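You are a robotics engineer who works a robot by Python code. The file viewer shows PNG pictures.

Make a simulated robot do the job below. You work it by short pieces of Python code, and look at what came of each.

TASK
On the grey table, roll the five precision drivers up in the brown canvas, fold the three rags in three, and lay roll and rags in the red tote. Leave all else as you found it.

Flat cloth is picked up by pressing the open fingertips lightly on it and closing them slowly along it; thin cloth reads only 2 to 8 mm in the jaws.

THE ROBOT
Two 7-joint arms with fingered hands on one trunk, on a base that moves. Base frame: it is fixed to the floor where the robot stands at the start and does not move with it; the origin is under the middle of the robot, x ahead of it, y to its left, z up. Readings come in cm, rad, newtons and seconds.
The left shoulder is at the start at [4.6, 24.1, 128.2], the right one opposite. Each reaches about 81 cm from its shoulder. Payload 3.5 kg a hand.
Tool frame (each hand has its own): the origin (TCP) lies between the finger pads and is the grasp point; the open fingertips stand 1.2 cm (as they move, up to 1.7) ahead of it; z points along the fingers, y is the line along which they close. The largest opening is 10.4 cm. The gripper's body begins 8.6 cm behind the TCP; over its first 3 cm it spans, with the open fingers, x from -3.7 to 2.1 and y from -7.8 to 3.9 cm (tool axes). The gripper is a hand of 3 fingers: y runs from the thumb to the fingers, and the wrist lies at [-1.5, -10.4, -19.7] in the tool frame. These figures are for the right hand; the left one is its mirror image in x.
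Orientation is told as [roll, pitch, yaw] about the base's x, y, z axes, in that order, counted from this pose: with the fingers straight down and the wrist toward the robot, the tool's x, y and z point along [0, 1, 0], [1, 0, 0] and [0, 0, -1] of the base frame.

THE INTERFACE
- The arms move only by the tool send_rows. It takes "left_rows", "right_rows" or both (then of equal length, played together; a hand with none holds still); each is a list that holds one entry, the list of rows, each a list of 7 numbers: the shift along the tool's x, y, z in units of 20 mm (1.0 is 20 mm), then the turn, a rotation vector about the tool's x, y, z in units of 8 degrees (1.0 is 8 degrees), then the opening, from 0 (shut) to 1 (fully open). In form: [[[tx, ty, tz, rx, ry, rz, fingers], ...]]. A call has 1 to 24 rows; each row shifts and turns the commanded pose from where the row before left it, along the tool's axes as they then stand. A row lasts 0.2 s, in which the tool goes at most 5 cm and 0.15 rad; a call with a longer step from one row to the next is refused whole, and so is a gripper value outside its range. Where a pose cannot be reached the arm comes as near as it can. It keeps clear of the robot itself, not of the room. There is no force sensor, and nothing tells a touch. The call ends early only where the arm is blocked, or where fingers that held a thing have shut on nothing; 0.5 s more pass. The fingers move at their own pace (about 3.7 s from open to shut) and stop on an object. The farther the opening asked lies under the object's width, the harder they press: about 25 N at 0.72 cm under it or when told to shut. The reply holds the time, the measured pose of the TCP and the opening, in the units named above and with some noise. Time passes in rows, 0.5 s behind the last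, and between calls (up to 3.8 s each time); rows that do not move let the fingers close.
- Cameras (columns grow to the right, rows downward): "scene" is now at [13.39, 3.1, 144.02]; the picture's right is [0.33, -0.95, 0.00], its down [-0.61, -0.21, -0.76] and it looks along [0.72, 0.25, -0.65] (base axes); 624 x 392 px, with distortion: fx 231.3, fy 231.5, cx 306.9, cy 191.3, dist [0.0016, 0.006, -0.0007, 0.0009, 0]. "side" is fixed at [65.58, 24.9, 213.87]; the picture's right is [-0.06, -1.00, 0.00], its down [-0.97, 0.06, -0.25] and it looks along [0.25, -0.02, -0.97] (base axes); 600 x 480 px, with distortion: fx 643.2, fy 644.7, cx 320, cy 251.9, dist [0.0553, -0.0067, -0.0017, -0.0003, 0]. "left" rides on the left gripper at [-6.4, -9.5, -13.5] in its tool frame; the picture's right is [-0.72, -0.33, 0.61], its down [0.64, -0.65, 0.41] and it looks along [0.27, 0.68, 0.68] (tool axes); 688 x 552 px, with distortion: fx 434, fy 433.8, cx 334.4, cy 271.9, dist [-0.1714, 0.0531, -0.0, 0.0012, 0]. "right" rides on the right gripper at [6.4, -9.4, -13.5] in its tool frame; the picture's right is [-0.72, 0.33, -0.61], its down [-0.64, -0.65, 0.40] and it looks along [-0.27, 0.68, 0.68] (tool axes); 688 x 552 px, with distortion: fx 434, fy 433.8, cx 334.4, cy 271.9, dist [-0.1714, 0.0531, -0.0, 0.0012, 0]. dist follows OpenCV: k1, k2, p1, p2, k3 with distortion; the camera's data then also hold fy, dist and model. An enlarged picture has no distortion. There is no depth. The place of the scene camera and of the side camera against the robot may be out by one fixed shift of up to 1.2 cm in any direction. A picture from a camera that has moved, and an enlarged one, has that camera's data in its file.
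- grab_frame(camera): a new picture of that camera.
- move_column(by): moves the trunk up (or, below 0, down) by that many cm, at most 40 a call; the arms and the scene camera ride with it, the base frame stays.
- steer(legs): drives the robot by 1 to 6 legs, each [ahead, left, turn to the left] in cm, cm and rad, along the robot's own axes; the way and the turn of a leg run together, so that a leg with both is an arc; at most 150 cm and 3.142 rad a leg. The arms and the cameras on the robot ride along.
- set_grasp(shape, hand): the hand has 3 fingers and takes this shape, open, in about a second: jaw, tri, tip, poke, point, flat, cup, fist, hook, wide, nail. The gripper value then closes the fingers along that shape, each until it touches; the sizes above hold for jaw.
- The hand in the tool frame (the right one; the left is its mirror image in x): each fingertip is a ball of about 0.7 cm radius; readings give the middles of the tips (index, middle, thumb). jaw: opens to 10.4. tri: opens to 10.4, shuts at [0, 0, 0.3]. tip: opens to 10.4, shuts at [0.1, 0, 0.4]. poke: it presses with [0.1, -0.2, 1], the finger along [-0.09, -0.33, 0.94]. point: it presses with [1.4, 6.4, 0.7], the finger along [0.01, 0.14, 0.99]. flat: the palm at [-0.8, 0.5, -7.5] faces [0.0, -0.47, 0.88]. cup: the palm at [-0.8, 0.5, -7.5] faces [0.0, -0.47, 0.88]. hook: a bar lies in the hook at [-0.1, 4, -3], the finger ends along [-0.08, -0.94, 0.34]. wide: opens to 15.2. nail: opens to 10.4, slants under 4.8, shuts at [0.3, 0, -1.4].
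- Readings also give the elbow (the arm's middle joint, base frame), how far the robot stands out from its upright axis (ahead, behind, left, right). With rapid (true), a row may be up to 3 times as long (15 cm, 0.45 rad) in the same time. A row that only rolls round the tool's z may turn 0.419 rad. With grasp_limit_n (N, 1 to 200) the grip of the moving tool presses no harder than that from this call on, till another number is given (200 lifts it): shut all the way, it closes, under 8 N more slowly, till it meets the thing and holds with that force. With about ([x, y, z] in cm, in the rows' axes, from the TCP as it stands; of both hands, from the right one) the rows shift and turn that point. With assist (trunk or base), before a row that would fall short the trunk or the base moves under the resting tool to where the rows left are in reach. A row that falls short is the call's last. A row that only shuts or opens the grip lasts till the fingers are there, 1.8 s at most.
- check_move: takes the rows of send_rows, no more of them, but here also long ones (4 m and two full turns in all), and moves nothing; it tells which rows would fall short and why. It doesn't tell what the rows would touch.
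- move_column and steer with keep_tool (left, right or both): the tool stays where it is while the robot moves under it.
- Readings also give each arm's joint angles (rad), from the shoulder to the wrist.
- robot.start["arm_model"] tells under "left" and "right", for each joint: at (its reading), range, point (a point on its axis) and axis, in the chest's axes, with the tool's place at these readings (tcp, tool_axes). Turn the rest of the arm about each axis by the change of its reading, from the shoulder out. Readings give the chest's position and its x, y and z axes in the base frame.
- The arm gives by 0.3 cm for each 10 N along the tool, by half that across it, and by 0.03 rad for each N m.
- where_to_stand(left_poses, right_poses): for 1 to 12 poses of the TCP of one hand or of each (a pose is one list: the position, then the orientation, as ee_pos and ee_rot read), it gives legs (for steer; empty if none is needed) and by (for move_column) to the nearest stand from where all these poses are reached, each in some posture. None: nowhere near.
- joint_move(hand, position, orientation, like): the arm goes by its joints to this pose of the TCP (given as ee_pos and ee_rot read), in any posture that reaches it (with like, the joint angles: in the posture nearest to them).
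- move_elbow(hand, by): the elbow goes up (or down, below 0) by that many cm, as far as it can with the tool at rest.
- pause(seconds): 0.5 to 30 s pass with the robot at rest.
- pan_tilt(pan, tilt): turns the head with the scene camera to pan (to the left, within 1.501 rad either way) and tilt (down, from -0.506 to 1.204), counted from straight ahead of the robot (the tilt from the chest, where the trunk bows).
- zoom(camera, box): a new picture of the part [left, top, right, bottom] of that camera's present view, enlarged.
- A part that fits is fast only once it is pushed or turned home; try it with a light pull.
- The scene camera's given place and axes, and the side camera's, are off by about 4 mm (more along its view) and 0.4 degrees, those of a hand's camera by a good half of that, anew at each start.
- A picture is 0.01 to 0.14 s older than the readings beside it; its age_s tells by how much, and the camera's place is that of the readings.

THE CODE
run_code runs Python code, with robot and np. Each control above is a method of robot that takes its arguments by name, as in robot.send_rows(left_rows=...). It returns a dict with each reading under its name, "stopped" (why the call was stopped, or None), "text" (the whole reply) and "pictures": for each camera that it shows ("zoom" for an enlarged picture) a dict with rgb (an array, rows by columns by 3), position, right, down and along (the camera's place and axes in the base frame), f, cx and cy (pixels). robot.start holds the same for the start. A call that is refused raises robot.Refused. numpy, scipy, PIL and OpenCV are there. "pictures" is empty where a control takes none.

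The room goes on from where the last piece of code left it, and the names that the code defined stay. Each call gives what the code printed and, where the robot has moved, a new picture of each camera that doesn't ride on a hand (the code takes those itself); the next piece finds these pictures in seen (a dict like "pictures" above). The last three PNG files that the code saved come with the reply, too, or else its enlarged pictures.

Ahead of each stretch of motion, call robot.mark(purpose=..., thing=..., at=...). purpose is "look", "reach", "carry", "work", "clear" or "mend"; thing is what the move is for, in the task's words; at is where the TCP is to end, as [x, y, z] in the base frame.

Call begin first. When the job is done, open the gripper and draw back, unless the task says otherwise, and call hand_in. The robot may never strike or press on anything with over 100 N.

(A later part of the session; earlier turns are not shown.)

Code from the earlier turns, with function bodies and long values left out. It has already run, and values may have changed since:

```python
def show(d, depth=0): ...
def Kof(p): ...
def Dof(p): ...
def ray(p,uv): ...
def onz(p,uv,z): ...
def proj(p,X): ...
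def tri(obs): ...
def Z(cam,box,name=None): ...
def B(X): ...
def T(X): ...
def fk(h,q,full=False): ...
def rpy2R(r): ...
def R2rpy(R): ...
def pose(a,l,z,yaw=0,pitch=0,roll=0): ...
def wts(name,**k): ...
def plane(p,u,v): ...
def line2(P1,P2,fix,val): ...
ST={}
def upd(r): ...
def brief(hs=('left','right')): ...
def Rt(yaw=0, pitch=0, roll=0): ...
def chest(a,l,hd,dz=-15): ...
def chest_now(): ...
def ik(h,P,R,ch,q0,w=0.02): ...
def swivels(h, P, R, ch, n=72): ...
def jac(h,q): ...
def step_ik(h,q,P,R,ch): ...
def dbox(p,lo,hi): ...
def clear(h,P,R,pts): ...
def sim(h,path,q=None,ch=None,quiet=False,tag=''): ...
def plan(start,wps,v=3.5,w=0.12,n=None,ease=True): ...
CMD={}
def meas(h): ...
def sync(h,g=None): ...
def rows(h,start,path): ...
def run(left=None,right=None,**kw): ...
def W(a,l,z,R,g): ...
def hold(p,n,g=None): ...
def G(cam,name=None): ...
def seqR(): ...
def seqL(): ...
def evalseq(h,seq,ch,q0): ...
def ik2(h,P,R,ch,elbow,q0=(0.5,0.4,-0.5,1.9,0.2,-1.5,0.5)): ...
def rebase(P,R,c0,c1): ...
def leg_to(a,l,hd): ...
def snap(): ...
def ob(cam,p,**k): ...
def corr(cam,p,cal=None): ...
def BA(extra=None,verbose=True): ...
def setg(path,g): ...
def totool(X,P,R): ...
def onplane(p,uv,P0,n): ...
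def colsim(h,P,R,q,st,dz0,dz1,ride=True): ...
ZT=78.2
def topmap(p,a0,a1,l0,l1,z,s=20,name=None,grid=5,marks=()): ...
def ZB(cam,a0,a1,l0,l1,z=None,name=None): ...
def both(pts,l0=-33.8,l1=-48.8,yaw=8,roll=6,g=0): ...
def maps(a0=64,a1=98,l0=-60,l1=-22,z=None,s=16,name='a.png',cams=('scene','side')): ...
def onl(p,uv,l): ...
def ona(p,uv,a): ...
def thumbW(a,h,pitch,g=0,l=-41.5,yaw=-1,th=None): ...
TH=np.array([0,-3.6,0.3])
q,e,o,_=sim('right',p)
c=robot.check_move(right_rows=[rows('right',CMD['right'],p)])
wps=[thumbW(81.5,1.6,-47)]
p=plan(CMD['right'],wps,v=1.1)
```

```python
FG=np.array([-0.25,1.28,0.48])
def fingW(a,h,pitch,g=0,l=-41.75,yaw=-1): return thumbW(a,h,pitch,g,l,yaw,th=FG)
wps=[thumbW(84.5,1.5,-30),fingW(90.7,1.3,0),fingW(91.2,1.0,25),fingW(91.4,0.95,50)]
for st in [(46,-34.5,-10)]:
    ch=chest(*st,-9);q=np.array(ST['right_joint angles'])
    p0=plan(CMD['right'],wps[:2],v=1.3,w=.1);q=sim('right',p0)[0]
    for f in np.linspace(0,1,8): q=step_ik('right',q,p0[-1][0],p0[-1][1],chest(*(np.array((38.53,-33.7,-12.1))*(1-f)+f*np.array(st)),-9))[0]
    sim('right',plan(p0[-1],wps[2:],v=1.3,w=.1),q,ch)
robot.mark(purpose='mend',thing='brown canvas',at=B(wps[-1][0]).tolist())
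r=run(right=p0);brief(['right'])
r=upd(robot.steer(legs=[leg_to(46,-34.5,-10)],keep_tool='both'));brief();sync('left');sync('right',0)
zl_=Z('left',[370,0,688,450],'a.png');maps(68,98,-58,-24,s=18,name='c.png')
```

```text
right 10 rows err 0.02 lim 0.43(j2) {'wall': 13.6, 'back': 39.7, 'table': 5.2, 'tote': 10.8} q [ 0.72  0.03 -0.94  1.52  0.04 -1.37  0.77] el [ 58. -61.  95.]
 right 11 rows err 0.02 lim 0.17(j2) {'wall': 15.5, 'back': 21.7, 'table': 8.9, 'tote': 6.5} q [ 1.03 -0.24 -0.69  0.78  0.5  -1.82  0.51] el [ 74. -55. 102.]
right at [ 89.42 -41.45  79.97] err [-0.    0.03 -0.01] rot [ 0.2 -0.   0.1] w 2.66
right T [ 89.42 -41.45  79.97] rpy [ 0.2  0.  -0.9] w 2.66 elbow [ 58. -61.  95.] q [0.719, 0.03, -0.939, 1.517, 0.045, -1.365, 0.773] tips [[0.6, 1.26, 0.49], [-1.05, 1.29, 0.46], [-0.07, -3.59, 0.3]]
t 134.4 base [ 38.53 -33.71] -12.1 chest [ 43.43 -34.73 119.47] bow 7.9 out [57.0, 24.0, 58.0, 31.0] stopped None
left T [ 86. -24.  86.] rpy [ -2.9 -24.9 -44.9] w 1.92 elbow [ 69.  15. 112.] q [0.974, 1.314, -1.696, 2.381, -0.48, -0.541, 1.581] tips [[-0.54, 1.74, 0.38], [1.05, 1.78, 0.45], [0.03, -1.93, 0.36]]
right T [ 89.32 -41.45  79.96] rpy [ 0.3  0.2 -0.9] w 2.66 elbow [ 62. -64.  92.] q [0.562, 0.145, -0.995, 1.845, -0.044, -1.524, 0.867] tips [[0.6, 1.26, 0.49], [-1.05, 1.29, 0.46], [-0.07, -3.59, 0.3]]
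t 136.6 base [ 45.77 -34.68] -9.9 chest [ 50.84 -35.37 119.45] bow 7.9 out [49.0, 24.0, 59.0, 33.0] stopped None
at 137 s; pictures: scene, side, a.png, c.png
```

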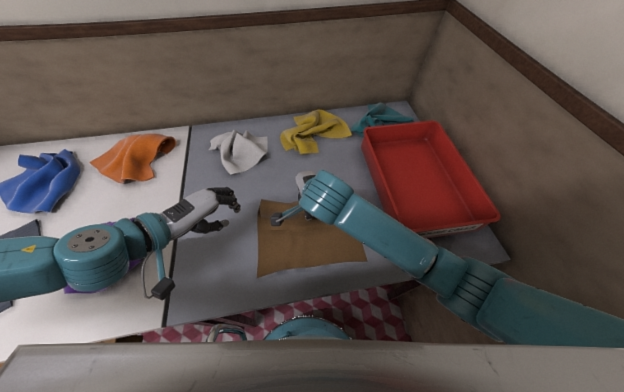

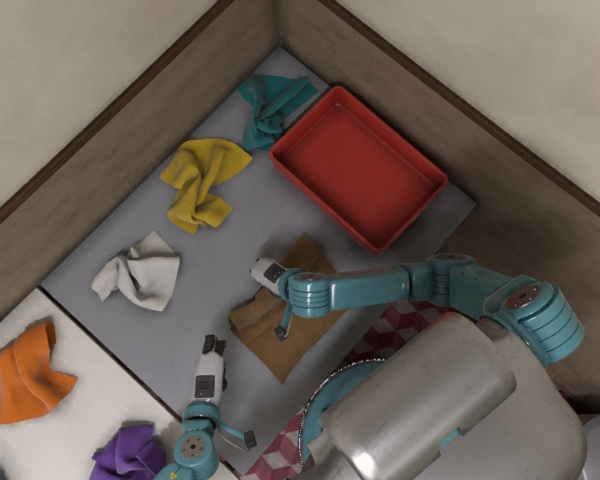

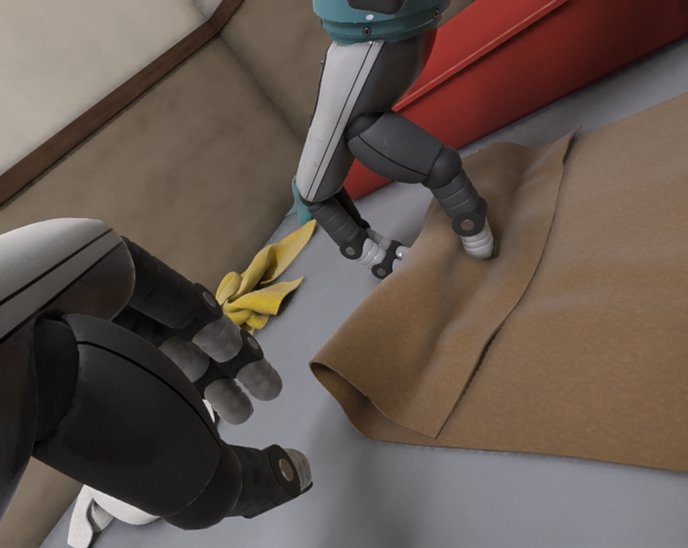

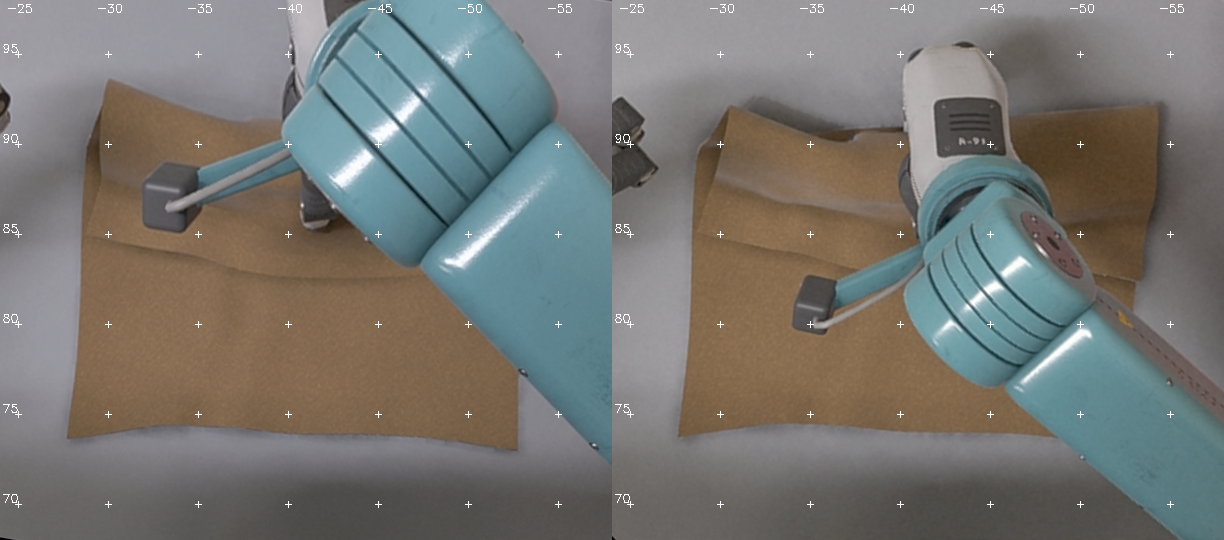

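```python
p=plan(CMD['right'],wps[2:],v=1.3,w=.1);sim('right',p)
r=run(right=p);brief(['right'])
zl_=Z('left',[330,60,688,450],'a.png');maps(68,100,-58,-24,s=18,name='c.png')
```

```text
right 11 rows err 0.01 lim 0.16(j2) {'wall': 15.4, 'back': 21.7, 'table': 9.2, 'tote': 6.9} q [ 1.05 -0.24 -0.71  0.73  0.52 -1.79  0.5 ] el [ 74. -55. 103.]
right at [ 91.03 -41.43  80.51] err [0.08 0.06 0.07] rot [ 0.1  0.1 -0. ] w 2.66
right T [ 91.03 -41.43  80.51] rpy [ 0.2 50.1 -0.9] w 2.66 elbow [ 75. -57. 105.] q [1.161, -0.161, -1.063, 0.721, 0.918, -1.695, 0.607] tips [[0.6, 1.26, 0.49], [-1.05, 1.29, 0.46], [-0.07, -3.59, 0.3]]
t 139.2 base [ 45.79 -34.68] -9.9 chest [ 50.87 -35.34 119.35] bow 7.9 out [60.0, 24.0, 59.0, 30.0] stopped None
at 139 s; pictures: scene, side, a.png, c.png
```

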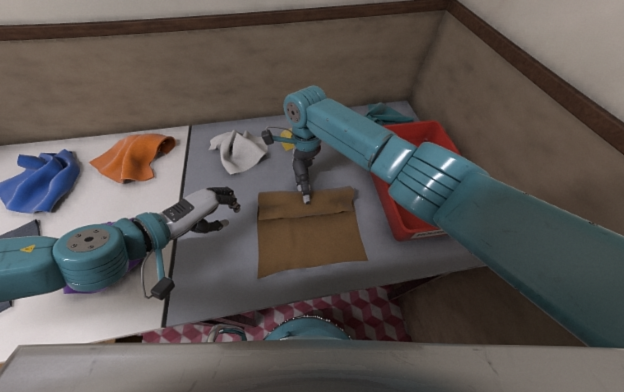

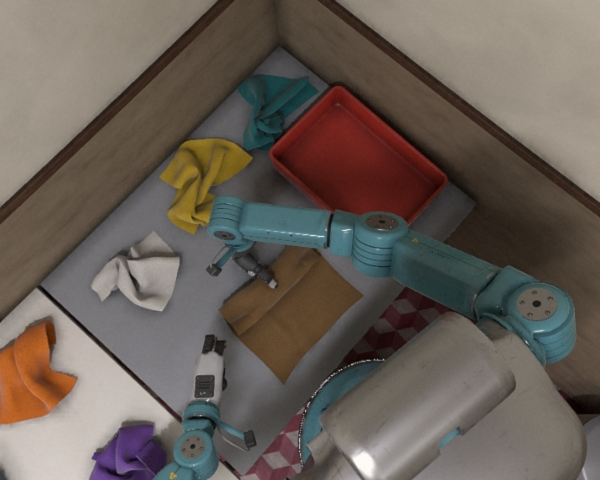

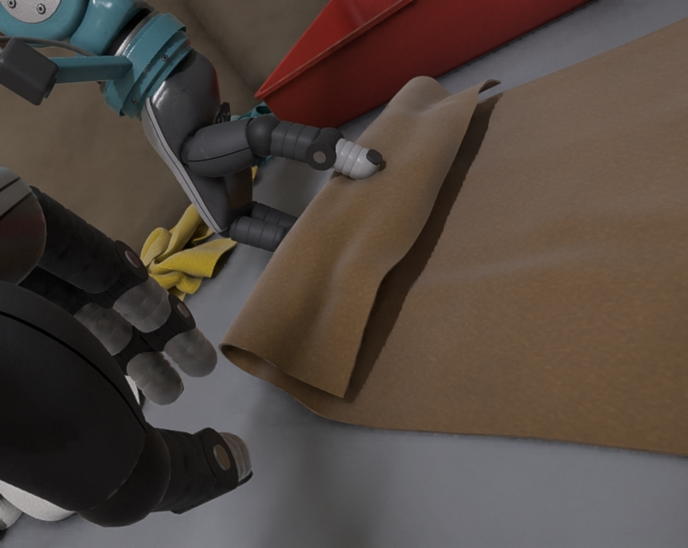

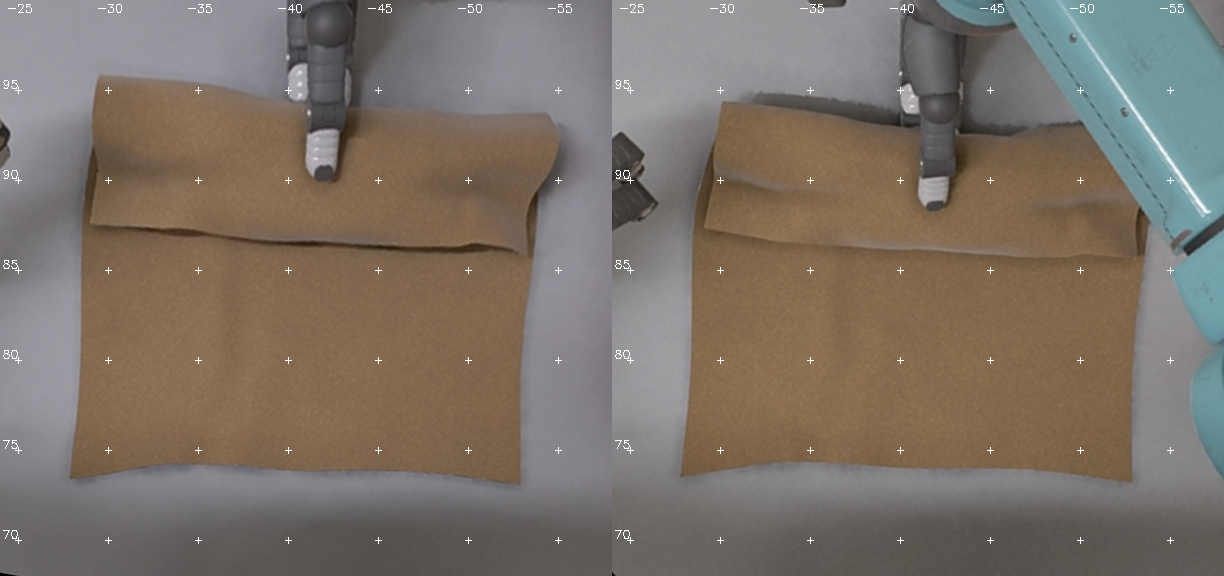

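```python
RLp=Rt(-94,0,30)
p=setg(plan(CMD['left'],[W(83.5,-35,85,Rt(-75,-10,18),10.4),W(83.8,-41.5,82.3,RLp,10.4),W(84.2,-41.5,79.9,RLp,10.4)],n=16),10.4)
q=sim('left',p)[0]
p2=plan(p[-1],[W(87.6,-41.5,79.85,RLp,10.4)],v=.9);sim('left',p2,q)
c=robot.check_move(left_rows=[rows('left',CMD['left'],p+p2)]);print(c['text'])
if 'every row is in reach' in c['text']:
    robot.mark(purpose='reach',thing='brown canvas',at=B([84.2,-41.5,79.9]).tolist())
    r=run(left=p);brief()
    zl_=G('left','a.png');zr=G('right','b.png');zs=Z('scene',[240,160,380,280],'c.png')
```

```text
left 16 rows err 0.01 lim 0.09(j4) {'wall': 46.8, 'back': 34.7, 'table': 8.0, 'tote': 23.4} q [ 1.37  0.45 -2.03  2.09  0.12 -0.89  0.62] el [ 85.  -6. 108.]
 left 6 rows err 0.01 lim 0.44(j4) {'wall': 46.8, 'back': 34.8, 'table': 7.9, 'tote': 23.4} q [ 1.42  0.46 -2.03  2.    0.18 -0.77  0.59] el [ 85.  -6. 110.]
every row is in reach
left fingertips at the last pose, as now bent (base frame): [[92.1, 31.0, 79.2], [93.3, 31.9, 80.1], [90.2, 34.1, 79.5]]
left at [ 84.15 -41.49  79.98] err [-0.05  0.01  0.08] rot [-0.1 -0.1  0.2] w 10.25
left T [ 84.15 -41.49  79.98] rpy [ 30.1  -0.1 -93.8] w 10.25 elbow [ 85.  -6. 108.] q [1.368, 0.449, -2.037, 2.087, 0.113, -0.89, 0.623] tips [[-0.55, 5.67, 0.36], [1.07, 5.94, 0.36], [0.02, -5.88, 0.15]]
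right T [ 91.04 -41.43  80.48] rpy [ 0.1 49.9 -0.9] w 2.66 elbow [ 75. -57. 105.] q [1.159, -0.162, -1.065, 0.719, 0.915, -1.689, 0.606] tips [[0.6, 1.26, 0.49], [-1.13, 1.22, 0.47], [-0.07, -3.59, 0.3]]
t 143.7 base [ 45.79 -34.68] -9.9 chest [ 50.84 -35.36 119.47] bow 7.8 out [60.0, 24.0, 42.0, 30.0] stopped None
at 144 s; pictures: scene, side, a.png, b.png, c.png
```

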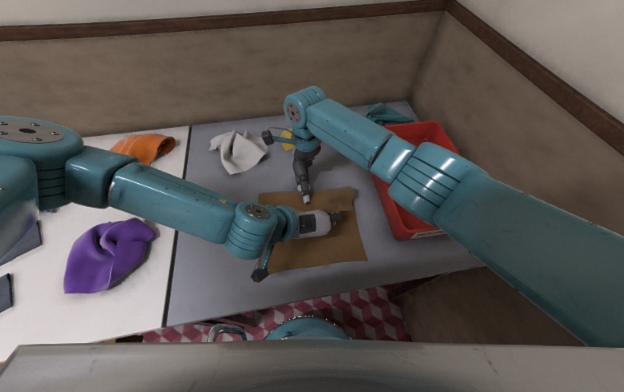

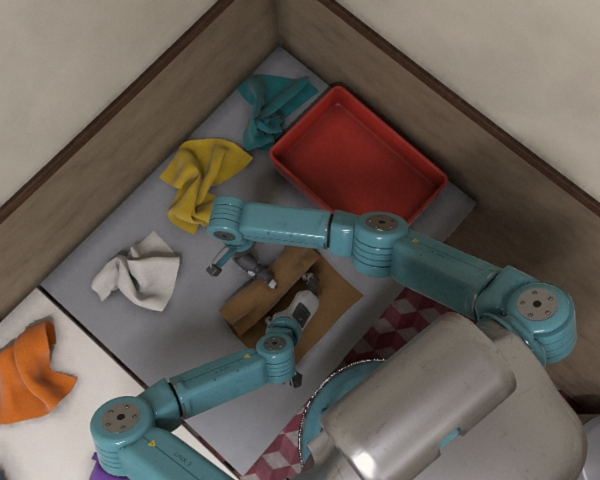

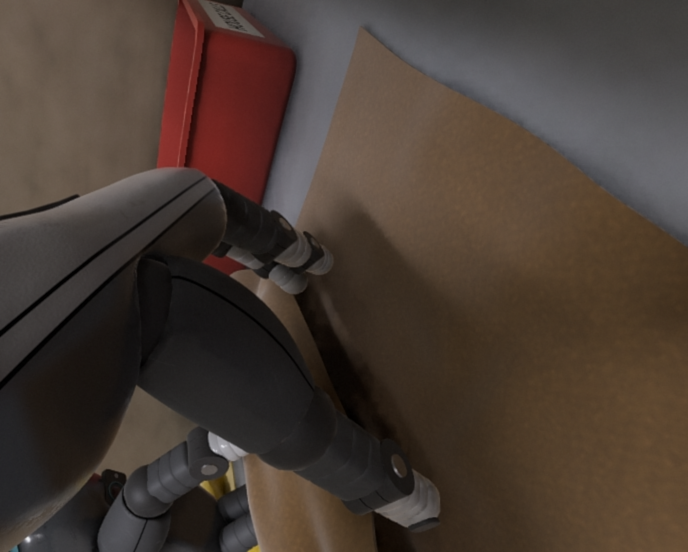

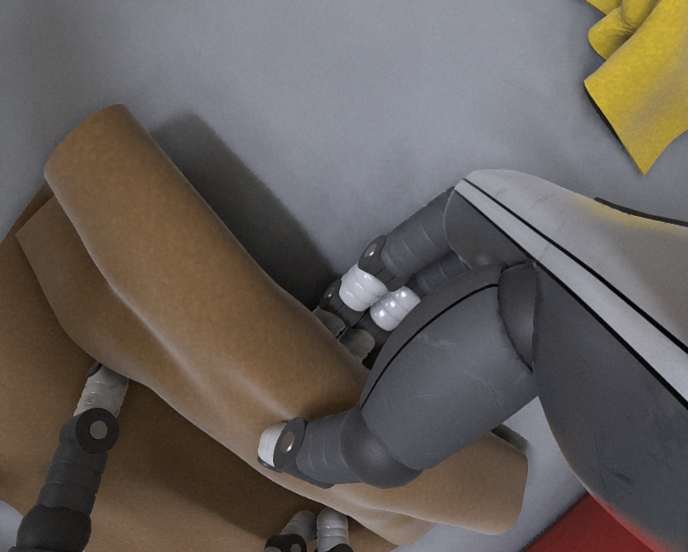

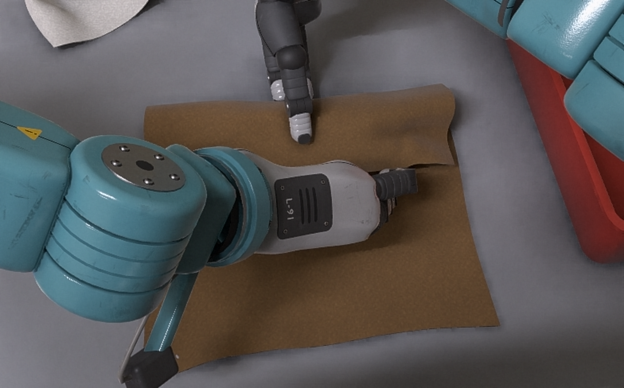

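```python
cl=corr('left',zl_);cr=corr('right',zr);cs=corr('scene',zs)
def curve3(pa,pts_a,pb,pts_b):
    out=[];pb_=np.array(pts_b,float)
    dense=np.concatenate([np.linspace(a,b,40) for a,b in zip(pb_[:-1],pb_[1:])])
    for uv in pts_a:
        best=min((tri([(pa,uv),(pb,w)]) for w in dense),key=lambda t:t[1][0]);out.append(np.r_[T(best[0]),best[1][0]])
    return np.array(out)
print(curve3(cr,[(66,335),(100,362),(150,390),(200,430),(250,470)],cl,[(300,310),(330,380),(352,440),(375,515),(378,550)]))
Z('right',[0,200,460,552],'a.png');Z('left',[240,240,460,552],'b.png');
```

```text
[[ 85.83 -34.02  81.29   0.81]
 [ 85.89 -34.83  81.18   0.04]
 [ 85.85 -36.98  80.66   0.  ]
 [ 85.55 -39.63  80.54   0.  ]
 [ 85.26 -42.48  80.58   0.  ]]
at 144 s; pictures: a.png, b.png
```

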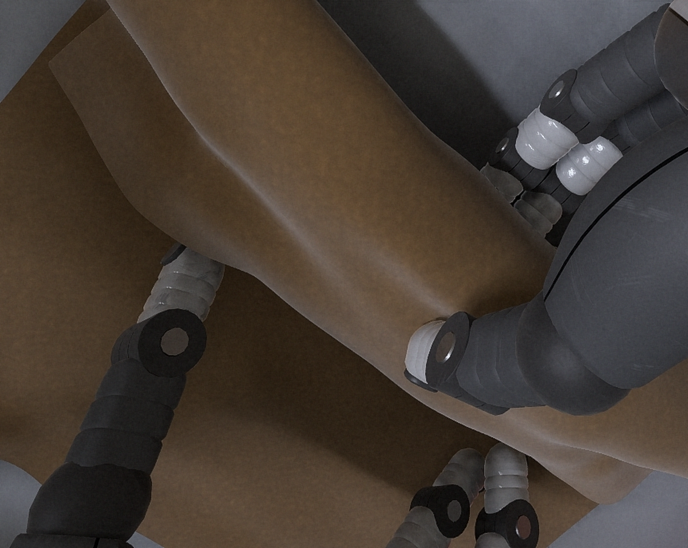

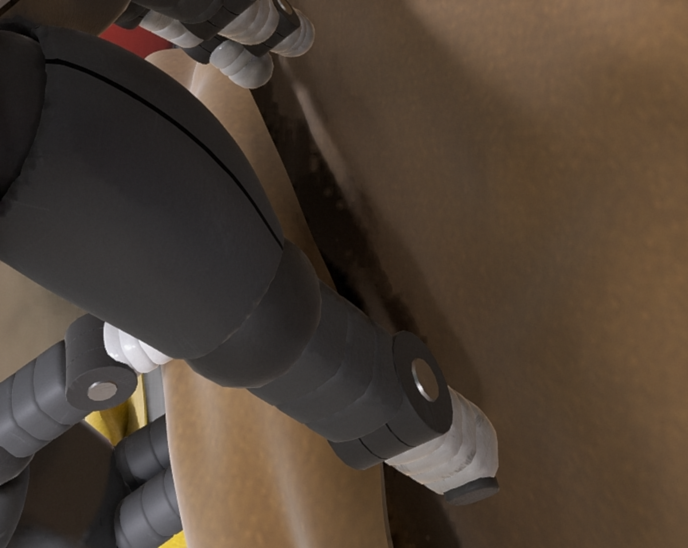

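```python
RLp=Rt(-94,0,26)
def LW(a,h): return W(a,-41.5,ZT+h,RLp,10.4)
pl=plan(CMD['left'],[LW(83.5,3.0),LW(84.5,4.8),LW(85.4,4.3),LW(85.95,2.7),LW(86.7,1.95),LW(87.6,1.7)],v=.9)
pr_=plan(CMD['right'],[fingW(91.4,1.65,50)],n=7)
sim('left',pl)
robot.mark(purpose='work',thing='brown canvas',at=B(pl[-1][0]).tolist())
r=run(left=pl,right=pr_);brief()
zl_=Z('left',[200,200,480,552],'a.png');zr=G('right','b.png');zs=Z('scene',[250,165,380,260],'c.png')
```

```text
left 11 rows err 0.02 lim 0.38(j4) {'wall': 46.8, 'back': 34.3, 'table': 8.7, 'tote': 23.5} q [ 1.45  0.46 -2.04  1.97  0.29 -0.7   0.57] el [ 85.  -6. 111.]
left at [ 87.56 -41.51  79.94] err [-0.04 -0.01  0.04] rot [-0.  -0.1  0.2] w 10.25
right at [ 91.04 -41.49  81.11] err [ 0.09  0.01 -0.03] rot [0.1 0.1 0. ] w 2.66
left T [ 87.56 -41.51  79.94] rpy [ 26.1   0.  -93.8] w 10.25 elbow [ 85.  -6. 110.] q [1.44, 0.463, -2.025, 1.977, 0.291, -0.717, 0.553] tips [[-0.55, 5.67, 0.36], [1.07, 5.94, 0.36], [0.02, -5.88, 0.15]]
right T [ 91.04 -41.49  81.11] rpy [ 0.2 50.1 -0.8] w 2.66 elbow [ 76. -58. 107.] q [1.251, -0.115, -1.304, 0.747, 1.178, -1.621, 0.668] tips [[0.6, 1.26, 0.49], [-1.14, 1.3, 0.45], [-0.07, -3.59, 0.3]]
t 146.3 base [ 45.79 -34.68] -9.9 chest [ 50.88 -35.36 119.42] bow 7.9 out [60.0, 24.0, 42.0, 30.0] stopped None
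at 146 s; pictures: scene, side, a.png, b.png, c.png
```

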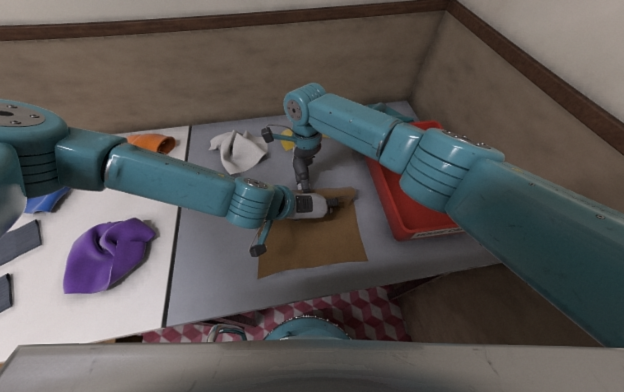

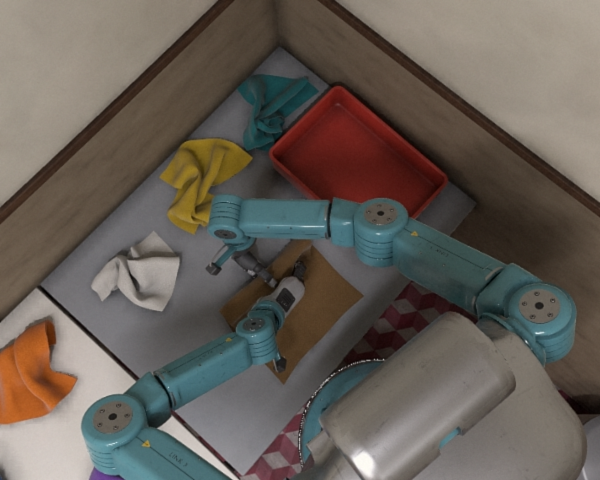

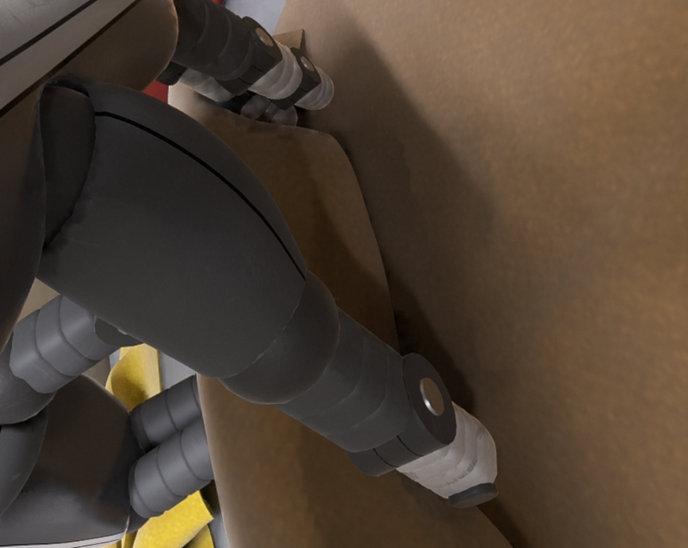

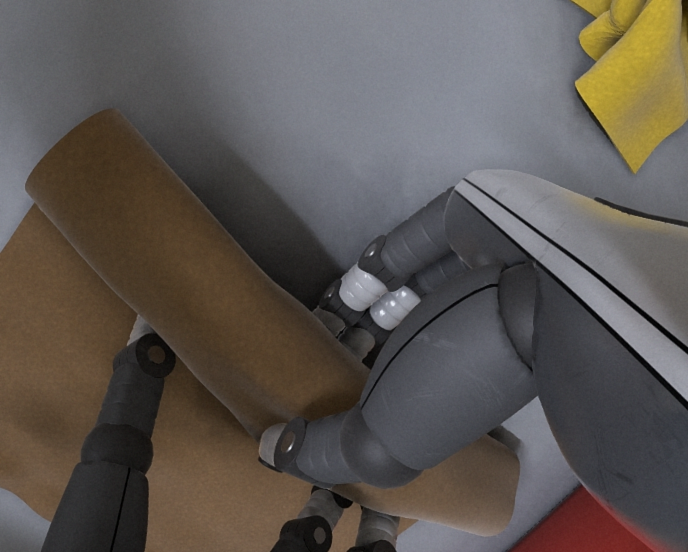

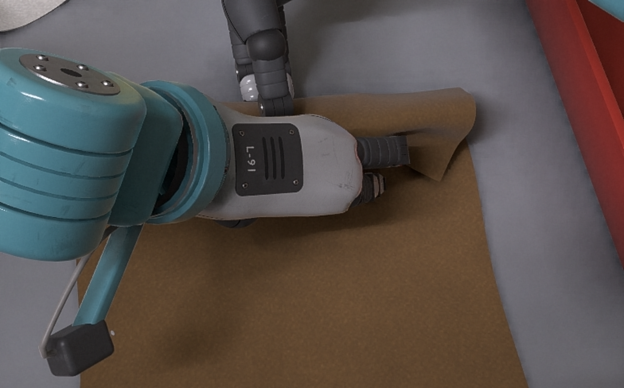

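```python
cl=corr('left',zl_);cs=corr('scene',zs)
for z in (78.4,79.0,79.6): print(z,np.array([T(onz(cl,uv,z))[:2] for uv in [(345,150),(372,230),(388,295),(398,345),(487,517),(515,548)]]).round(1).tolist())
print('R corner',T(tri([(cl,(303,30)),(cs,(441,181))])[0]))
maps(68,100,-58,-24,s=18,name='c.png');
```

```text
78.4 [[88.1, -45.8], [88.8, -42.8], [89.5, -40.9], [90.1, -39.6], [89.9, -34.9], [89.5, -34.1]]
79.0 [[87.4, -45.0], [88.1, -42.2], [88.8, -40.4], [89.3, -39.2], [89.2, -34.7], [88.8, -34.0]]
79.6 [[86.8, -44.2], [87.4, -41.5], [88.1, -39.8], [88.6, -38.7], [88.4, -34.5], [88.1, -33.8]]
R corner [ 86.74 -51.54  78.5 ]
at 146 s; pictures: c.png
```

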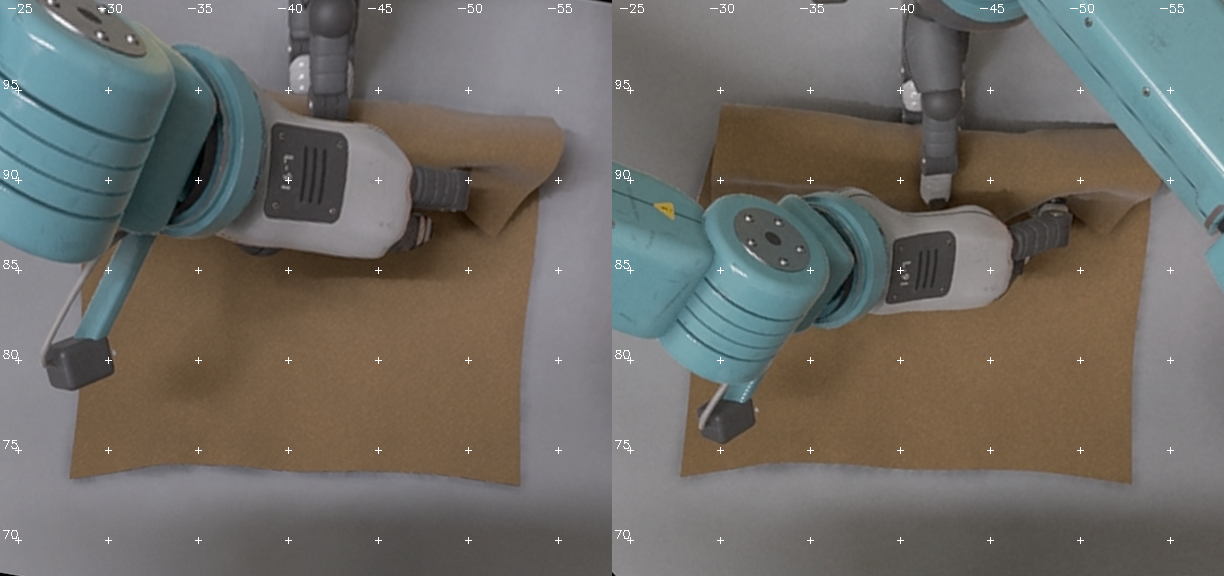

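```python
r=run(right=plan(CMD['right'],[thumbW(87.4,4.5,44)],n=3))
robot.mark(purpose='clear',thing='brown canvas',at=B([84,-24,86]).tolist())
pl=plan(CMD['left'],[W(84.5,-41.5,80.6,RLp,10.4),W(81.5,-38,84.5,Rt(-88,-8,20),8),W(85,-21,85.5,Rt(-72,-25,3),4)],v=3)
q,e,o,_=sim('left',pl);print(len(pl))
wps=[thumbW(85.7,3.3,25),thumbW(84.6,1.25,0)]
pr_=hold(CMD['right'],4)+plan(CMD['right'],wps,v=1,w=.1);sim('right',pr_)
r=run(left=pl,right=pr_);brief()
zl_=G('left','a.png');zr=G('right','b.png');maps(68,100,-58,-24,s=18,name='c.png');
```

```text
right at [ 90.26 -41.53  80.46] err [0.06 0.02 0.04] rot [0.  0.1 0.2] w 2.66
 left 11 rows err 0.02 lim 0.14(j4) {'wall': 46.8, 'back': 34.7, 'table': 9.0, 'tote': 23.6} q [ 1.09  1.42 -1.72  2.2  -0.03  0.09  0.92] el [ 68.  16. 115.]
11
 right 14 rows err 0.02 lim 0.41(j2) {'wall': 8.8, 'back': 24.6, 'table': 12.8, 'tote': 11.3} q [ 1.13  0.31 -1.65  1.88  0.32 -1.45  1.52] el [ 72. -70. 103.]
left at [ 84.96 -21.02  85.56] err [-0.04 -0.02  0.06] rot [0.1 0.1 0.1] w 3.96
right at [ 88.25 -41.49  79.85] err [0.05 0.07 0.1 ] rot [0.  0.1 0. ] w 2.66
left T [ 84.96 -21.02  85.56] rpy [  3.  -24.9 -71.9] w 3.96 elbow [ 68.  16. 115.] q [1.112, 1.424, -1.749, 2.201, -0.003, 0.084, 0.895] tips [[-0.57, 2.65, 0.38], [1.08, 2.73, 0.35], [0.06, -2.82, 0.3]]
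right T [ 88.25 -41.49  79.85] rpy [-0.   0.1 -1. ] w 2.66 elbow [ 72. -70. 103.] q [1.129, 0.305, -1.644, 1.881, 0.323, -1.457, 1.511] tips [[0.6, 1.26, 0.49], [-1.14, 1.3, 0.45], [-0.07, -3.59, 0.3]]
t 150.6 base [ 45.79 -34.68] -9.9 chest [ 50.88 -35.35 119.44] bow 7.9 out [48.0, 24.0, 60.0, 36.0] stopped None
at 151 s; pictures: scene, side, a.png, b.png, c.png
```

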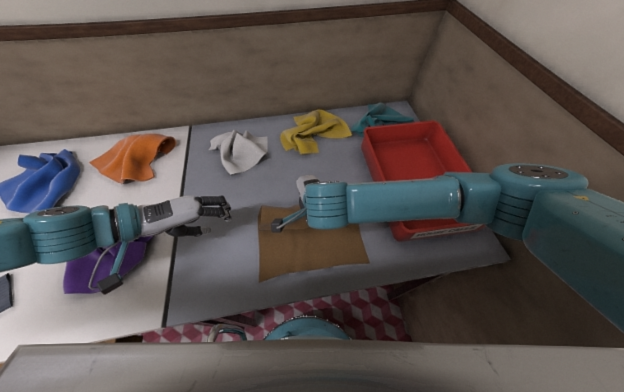

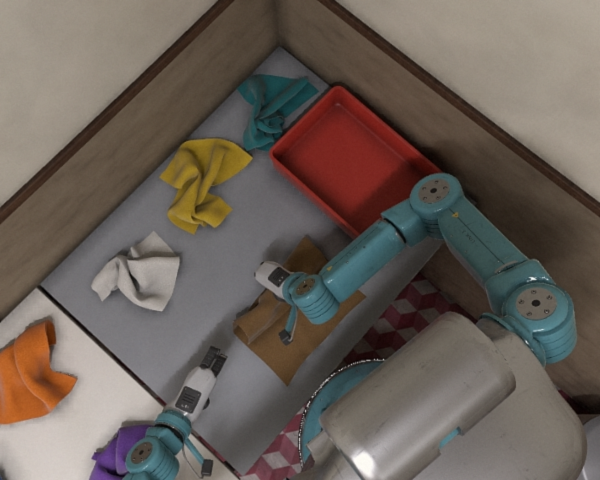

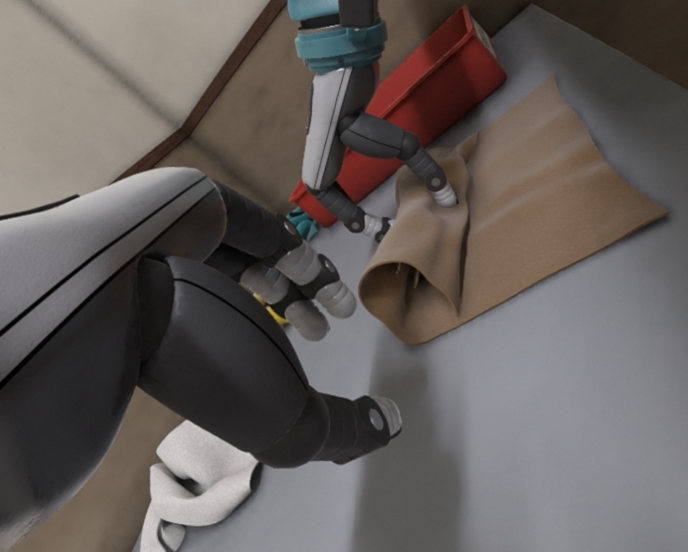

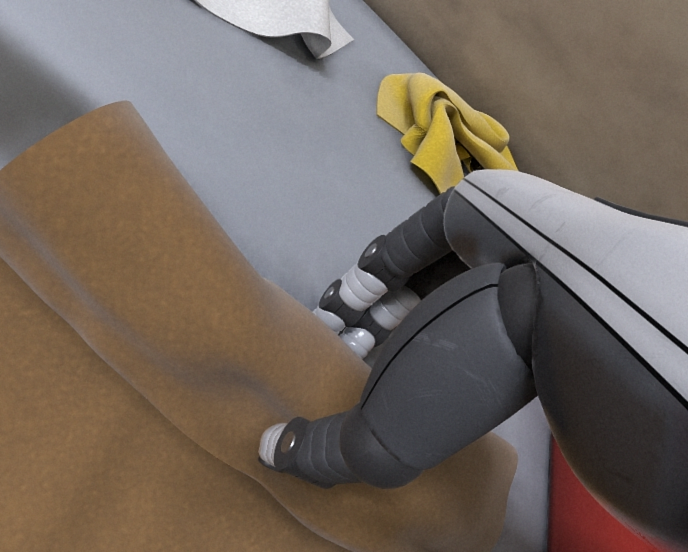

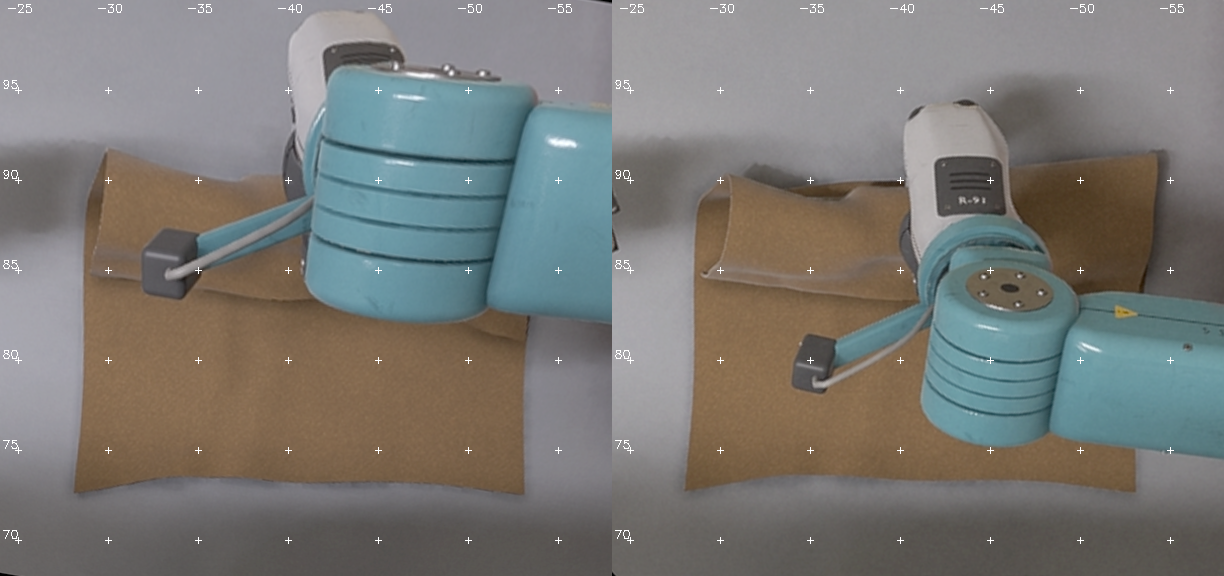

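```python
zl_=Z('left',[340,130,520,360],'a.png');zr=Z('right',[60,300,400,552],'b.png');zd=Z('side',[228,280,318,365],'c.png')
```

```text
at 151 s; pictures: a.png, b.png, c.png
```

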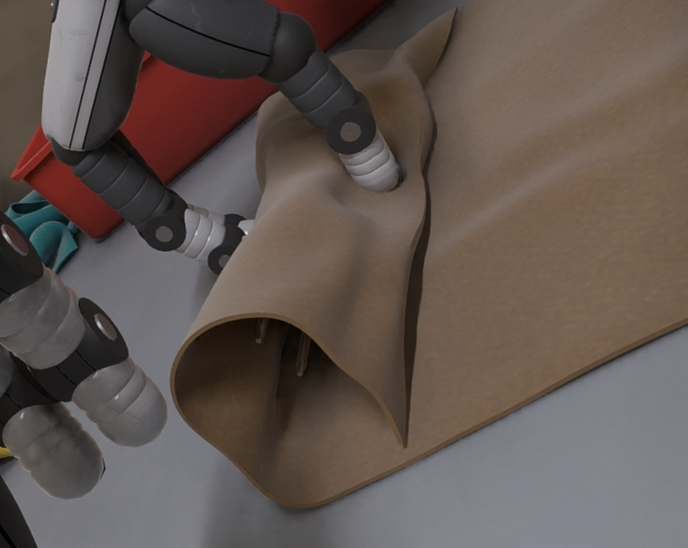

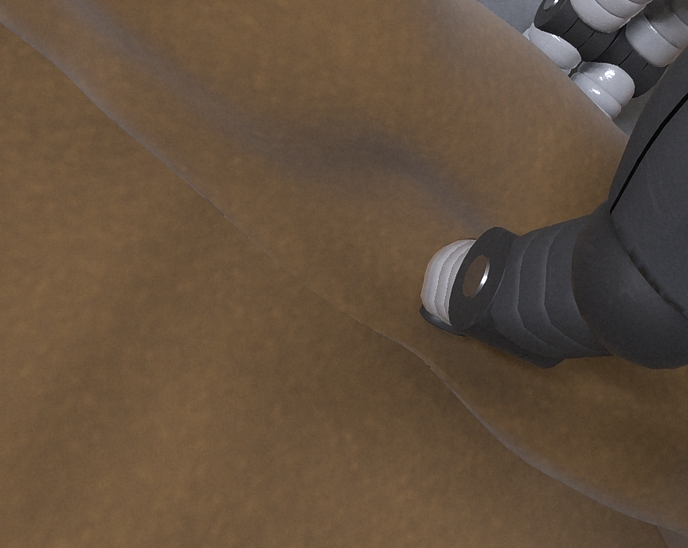

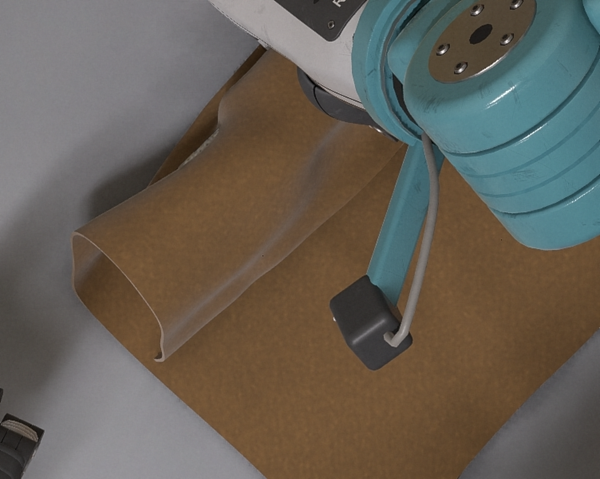

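```python
robot.mark(purpose='mend',thing='brown canvas',at=B([91.5,-41.5,81]).tolist())
p=plan(CMD['right'],[fingW(90.7,1.0,22),fingW(91.4,0.9,50)],v=1.3,w=.1)
P_,R_,_=p[-1];tb=P_+R_@TH;print(tb)
rel=[]
for g_,pit in [(3.9,44),(4.9,38),(5.8,33),(5.8,33)]:
    rel.append(thumbW(tb[0]+.2*len(rel),tb[2]-ZT,pit,g_))
q=sim('right',p+rel)[0]
r=run(right=p);r=run(right=rel);brief(['right'])
zl_=Z('left',[300,130,520,360],'a.png');zr=G('right','b.png');maps(68,100,-58,-24,s=18,name='c.png');
```

```text
[ 88.41 -41.45  82.95]
 right 15 rows err 0.02 lim 0.29(j2) {'wall': 8.9, 'back': 21.7, 'table': 13.2, 'tote': 11.6} q [ 1.27  0.09 -1.44  1.22  1.07 -1.46  0.97] el [ 76. -64. 107.]
right at [ 91.04 -41.43  80.49] err [0.09 0.06 0.1 ] rot [-0.2  0.   0.1] w 2.66
right at [ 92.18 -41.54  81.27] err [-0.01  0.02  0.03] rot [ 0.1  0.  -0.1] w 5.7
right T [ 92.18 -41.54  81.27] rpy [ 0.1 33.  -1. ] w 5.7 elbow [ 76. -64. 108.] q [1.314, 0.091, -1.511, 1.22, 1.136, -1.417, 0.99] tips [[0.64, 3.71, 0.38], [-1.05, 3.66, 0.35], [-0.07, -3.59, 0.3]]
t 154.5 base [ 45.79 -34.68] -9.9 chest [ 50.87 -35.37 119.44] bow 7.9 out [55.0, 24.0, 60.0, 30.0] stopped None
at 154 s; pictures: scene, side, a.png, b.png, c.png
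```

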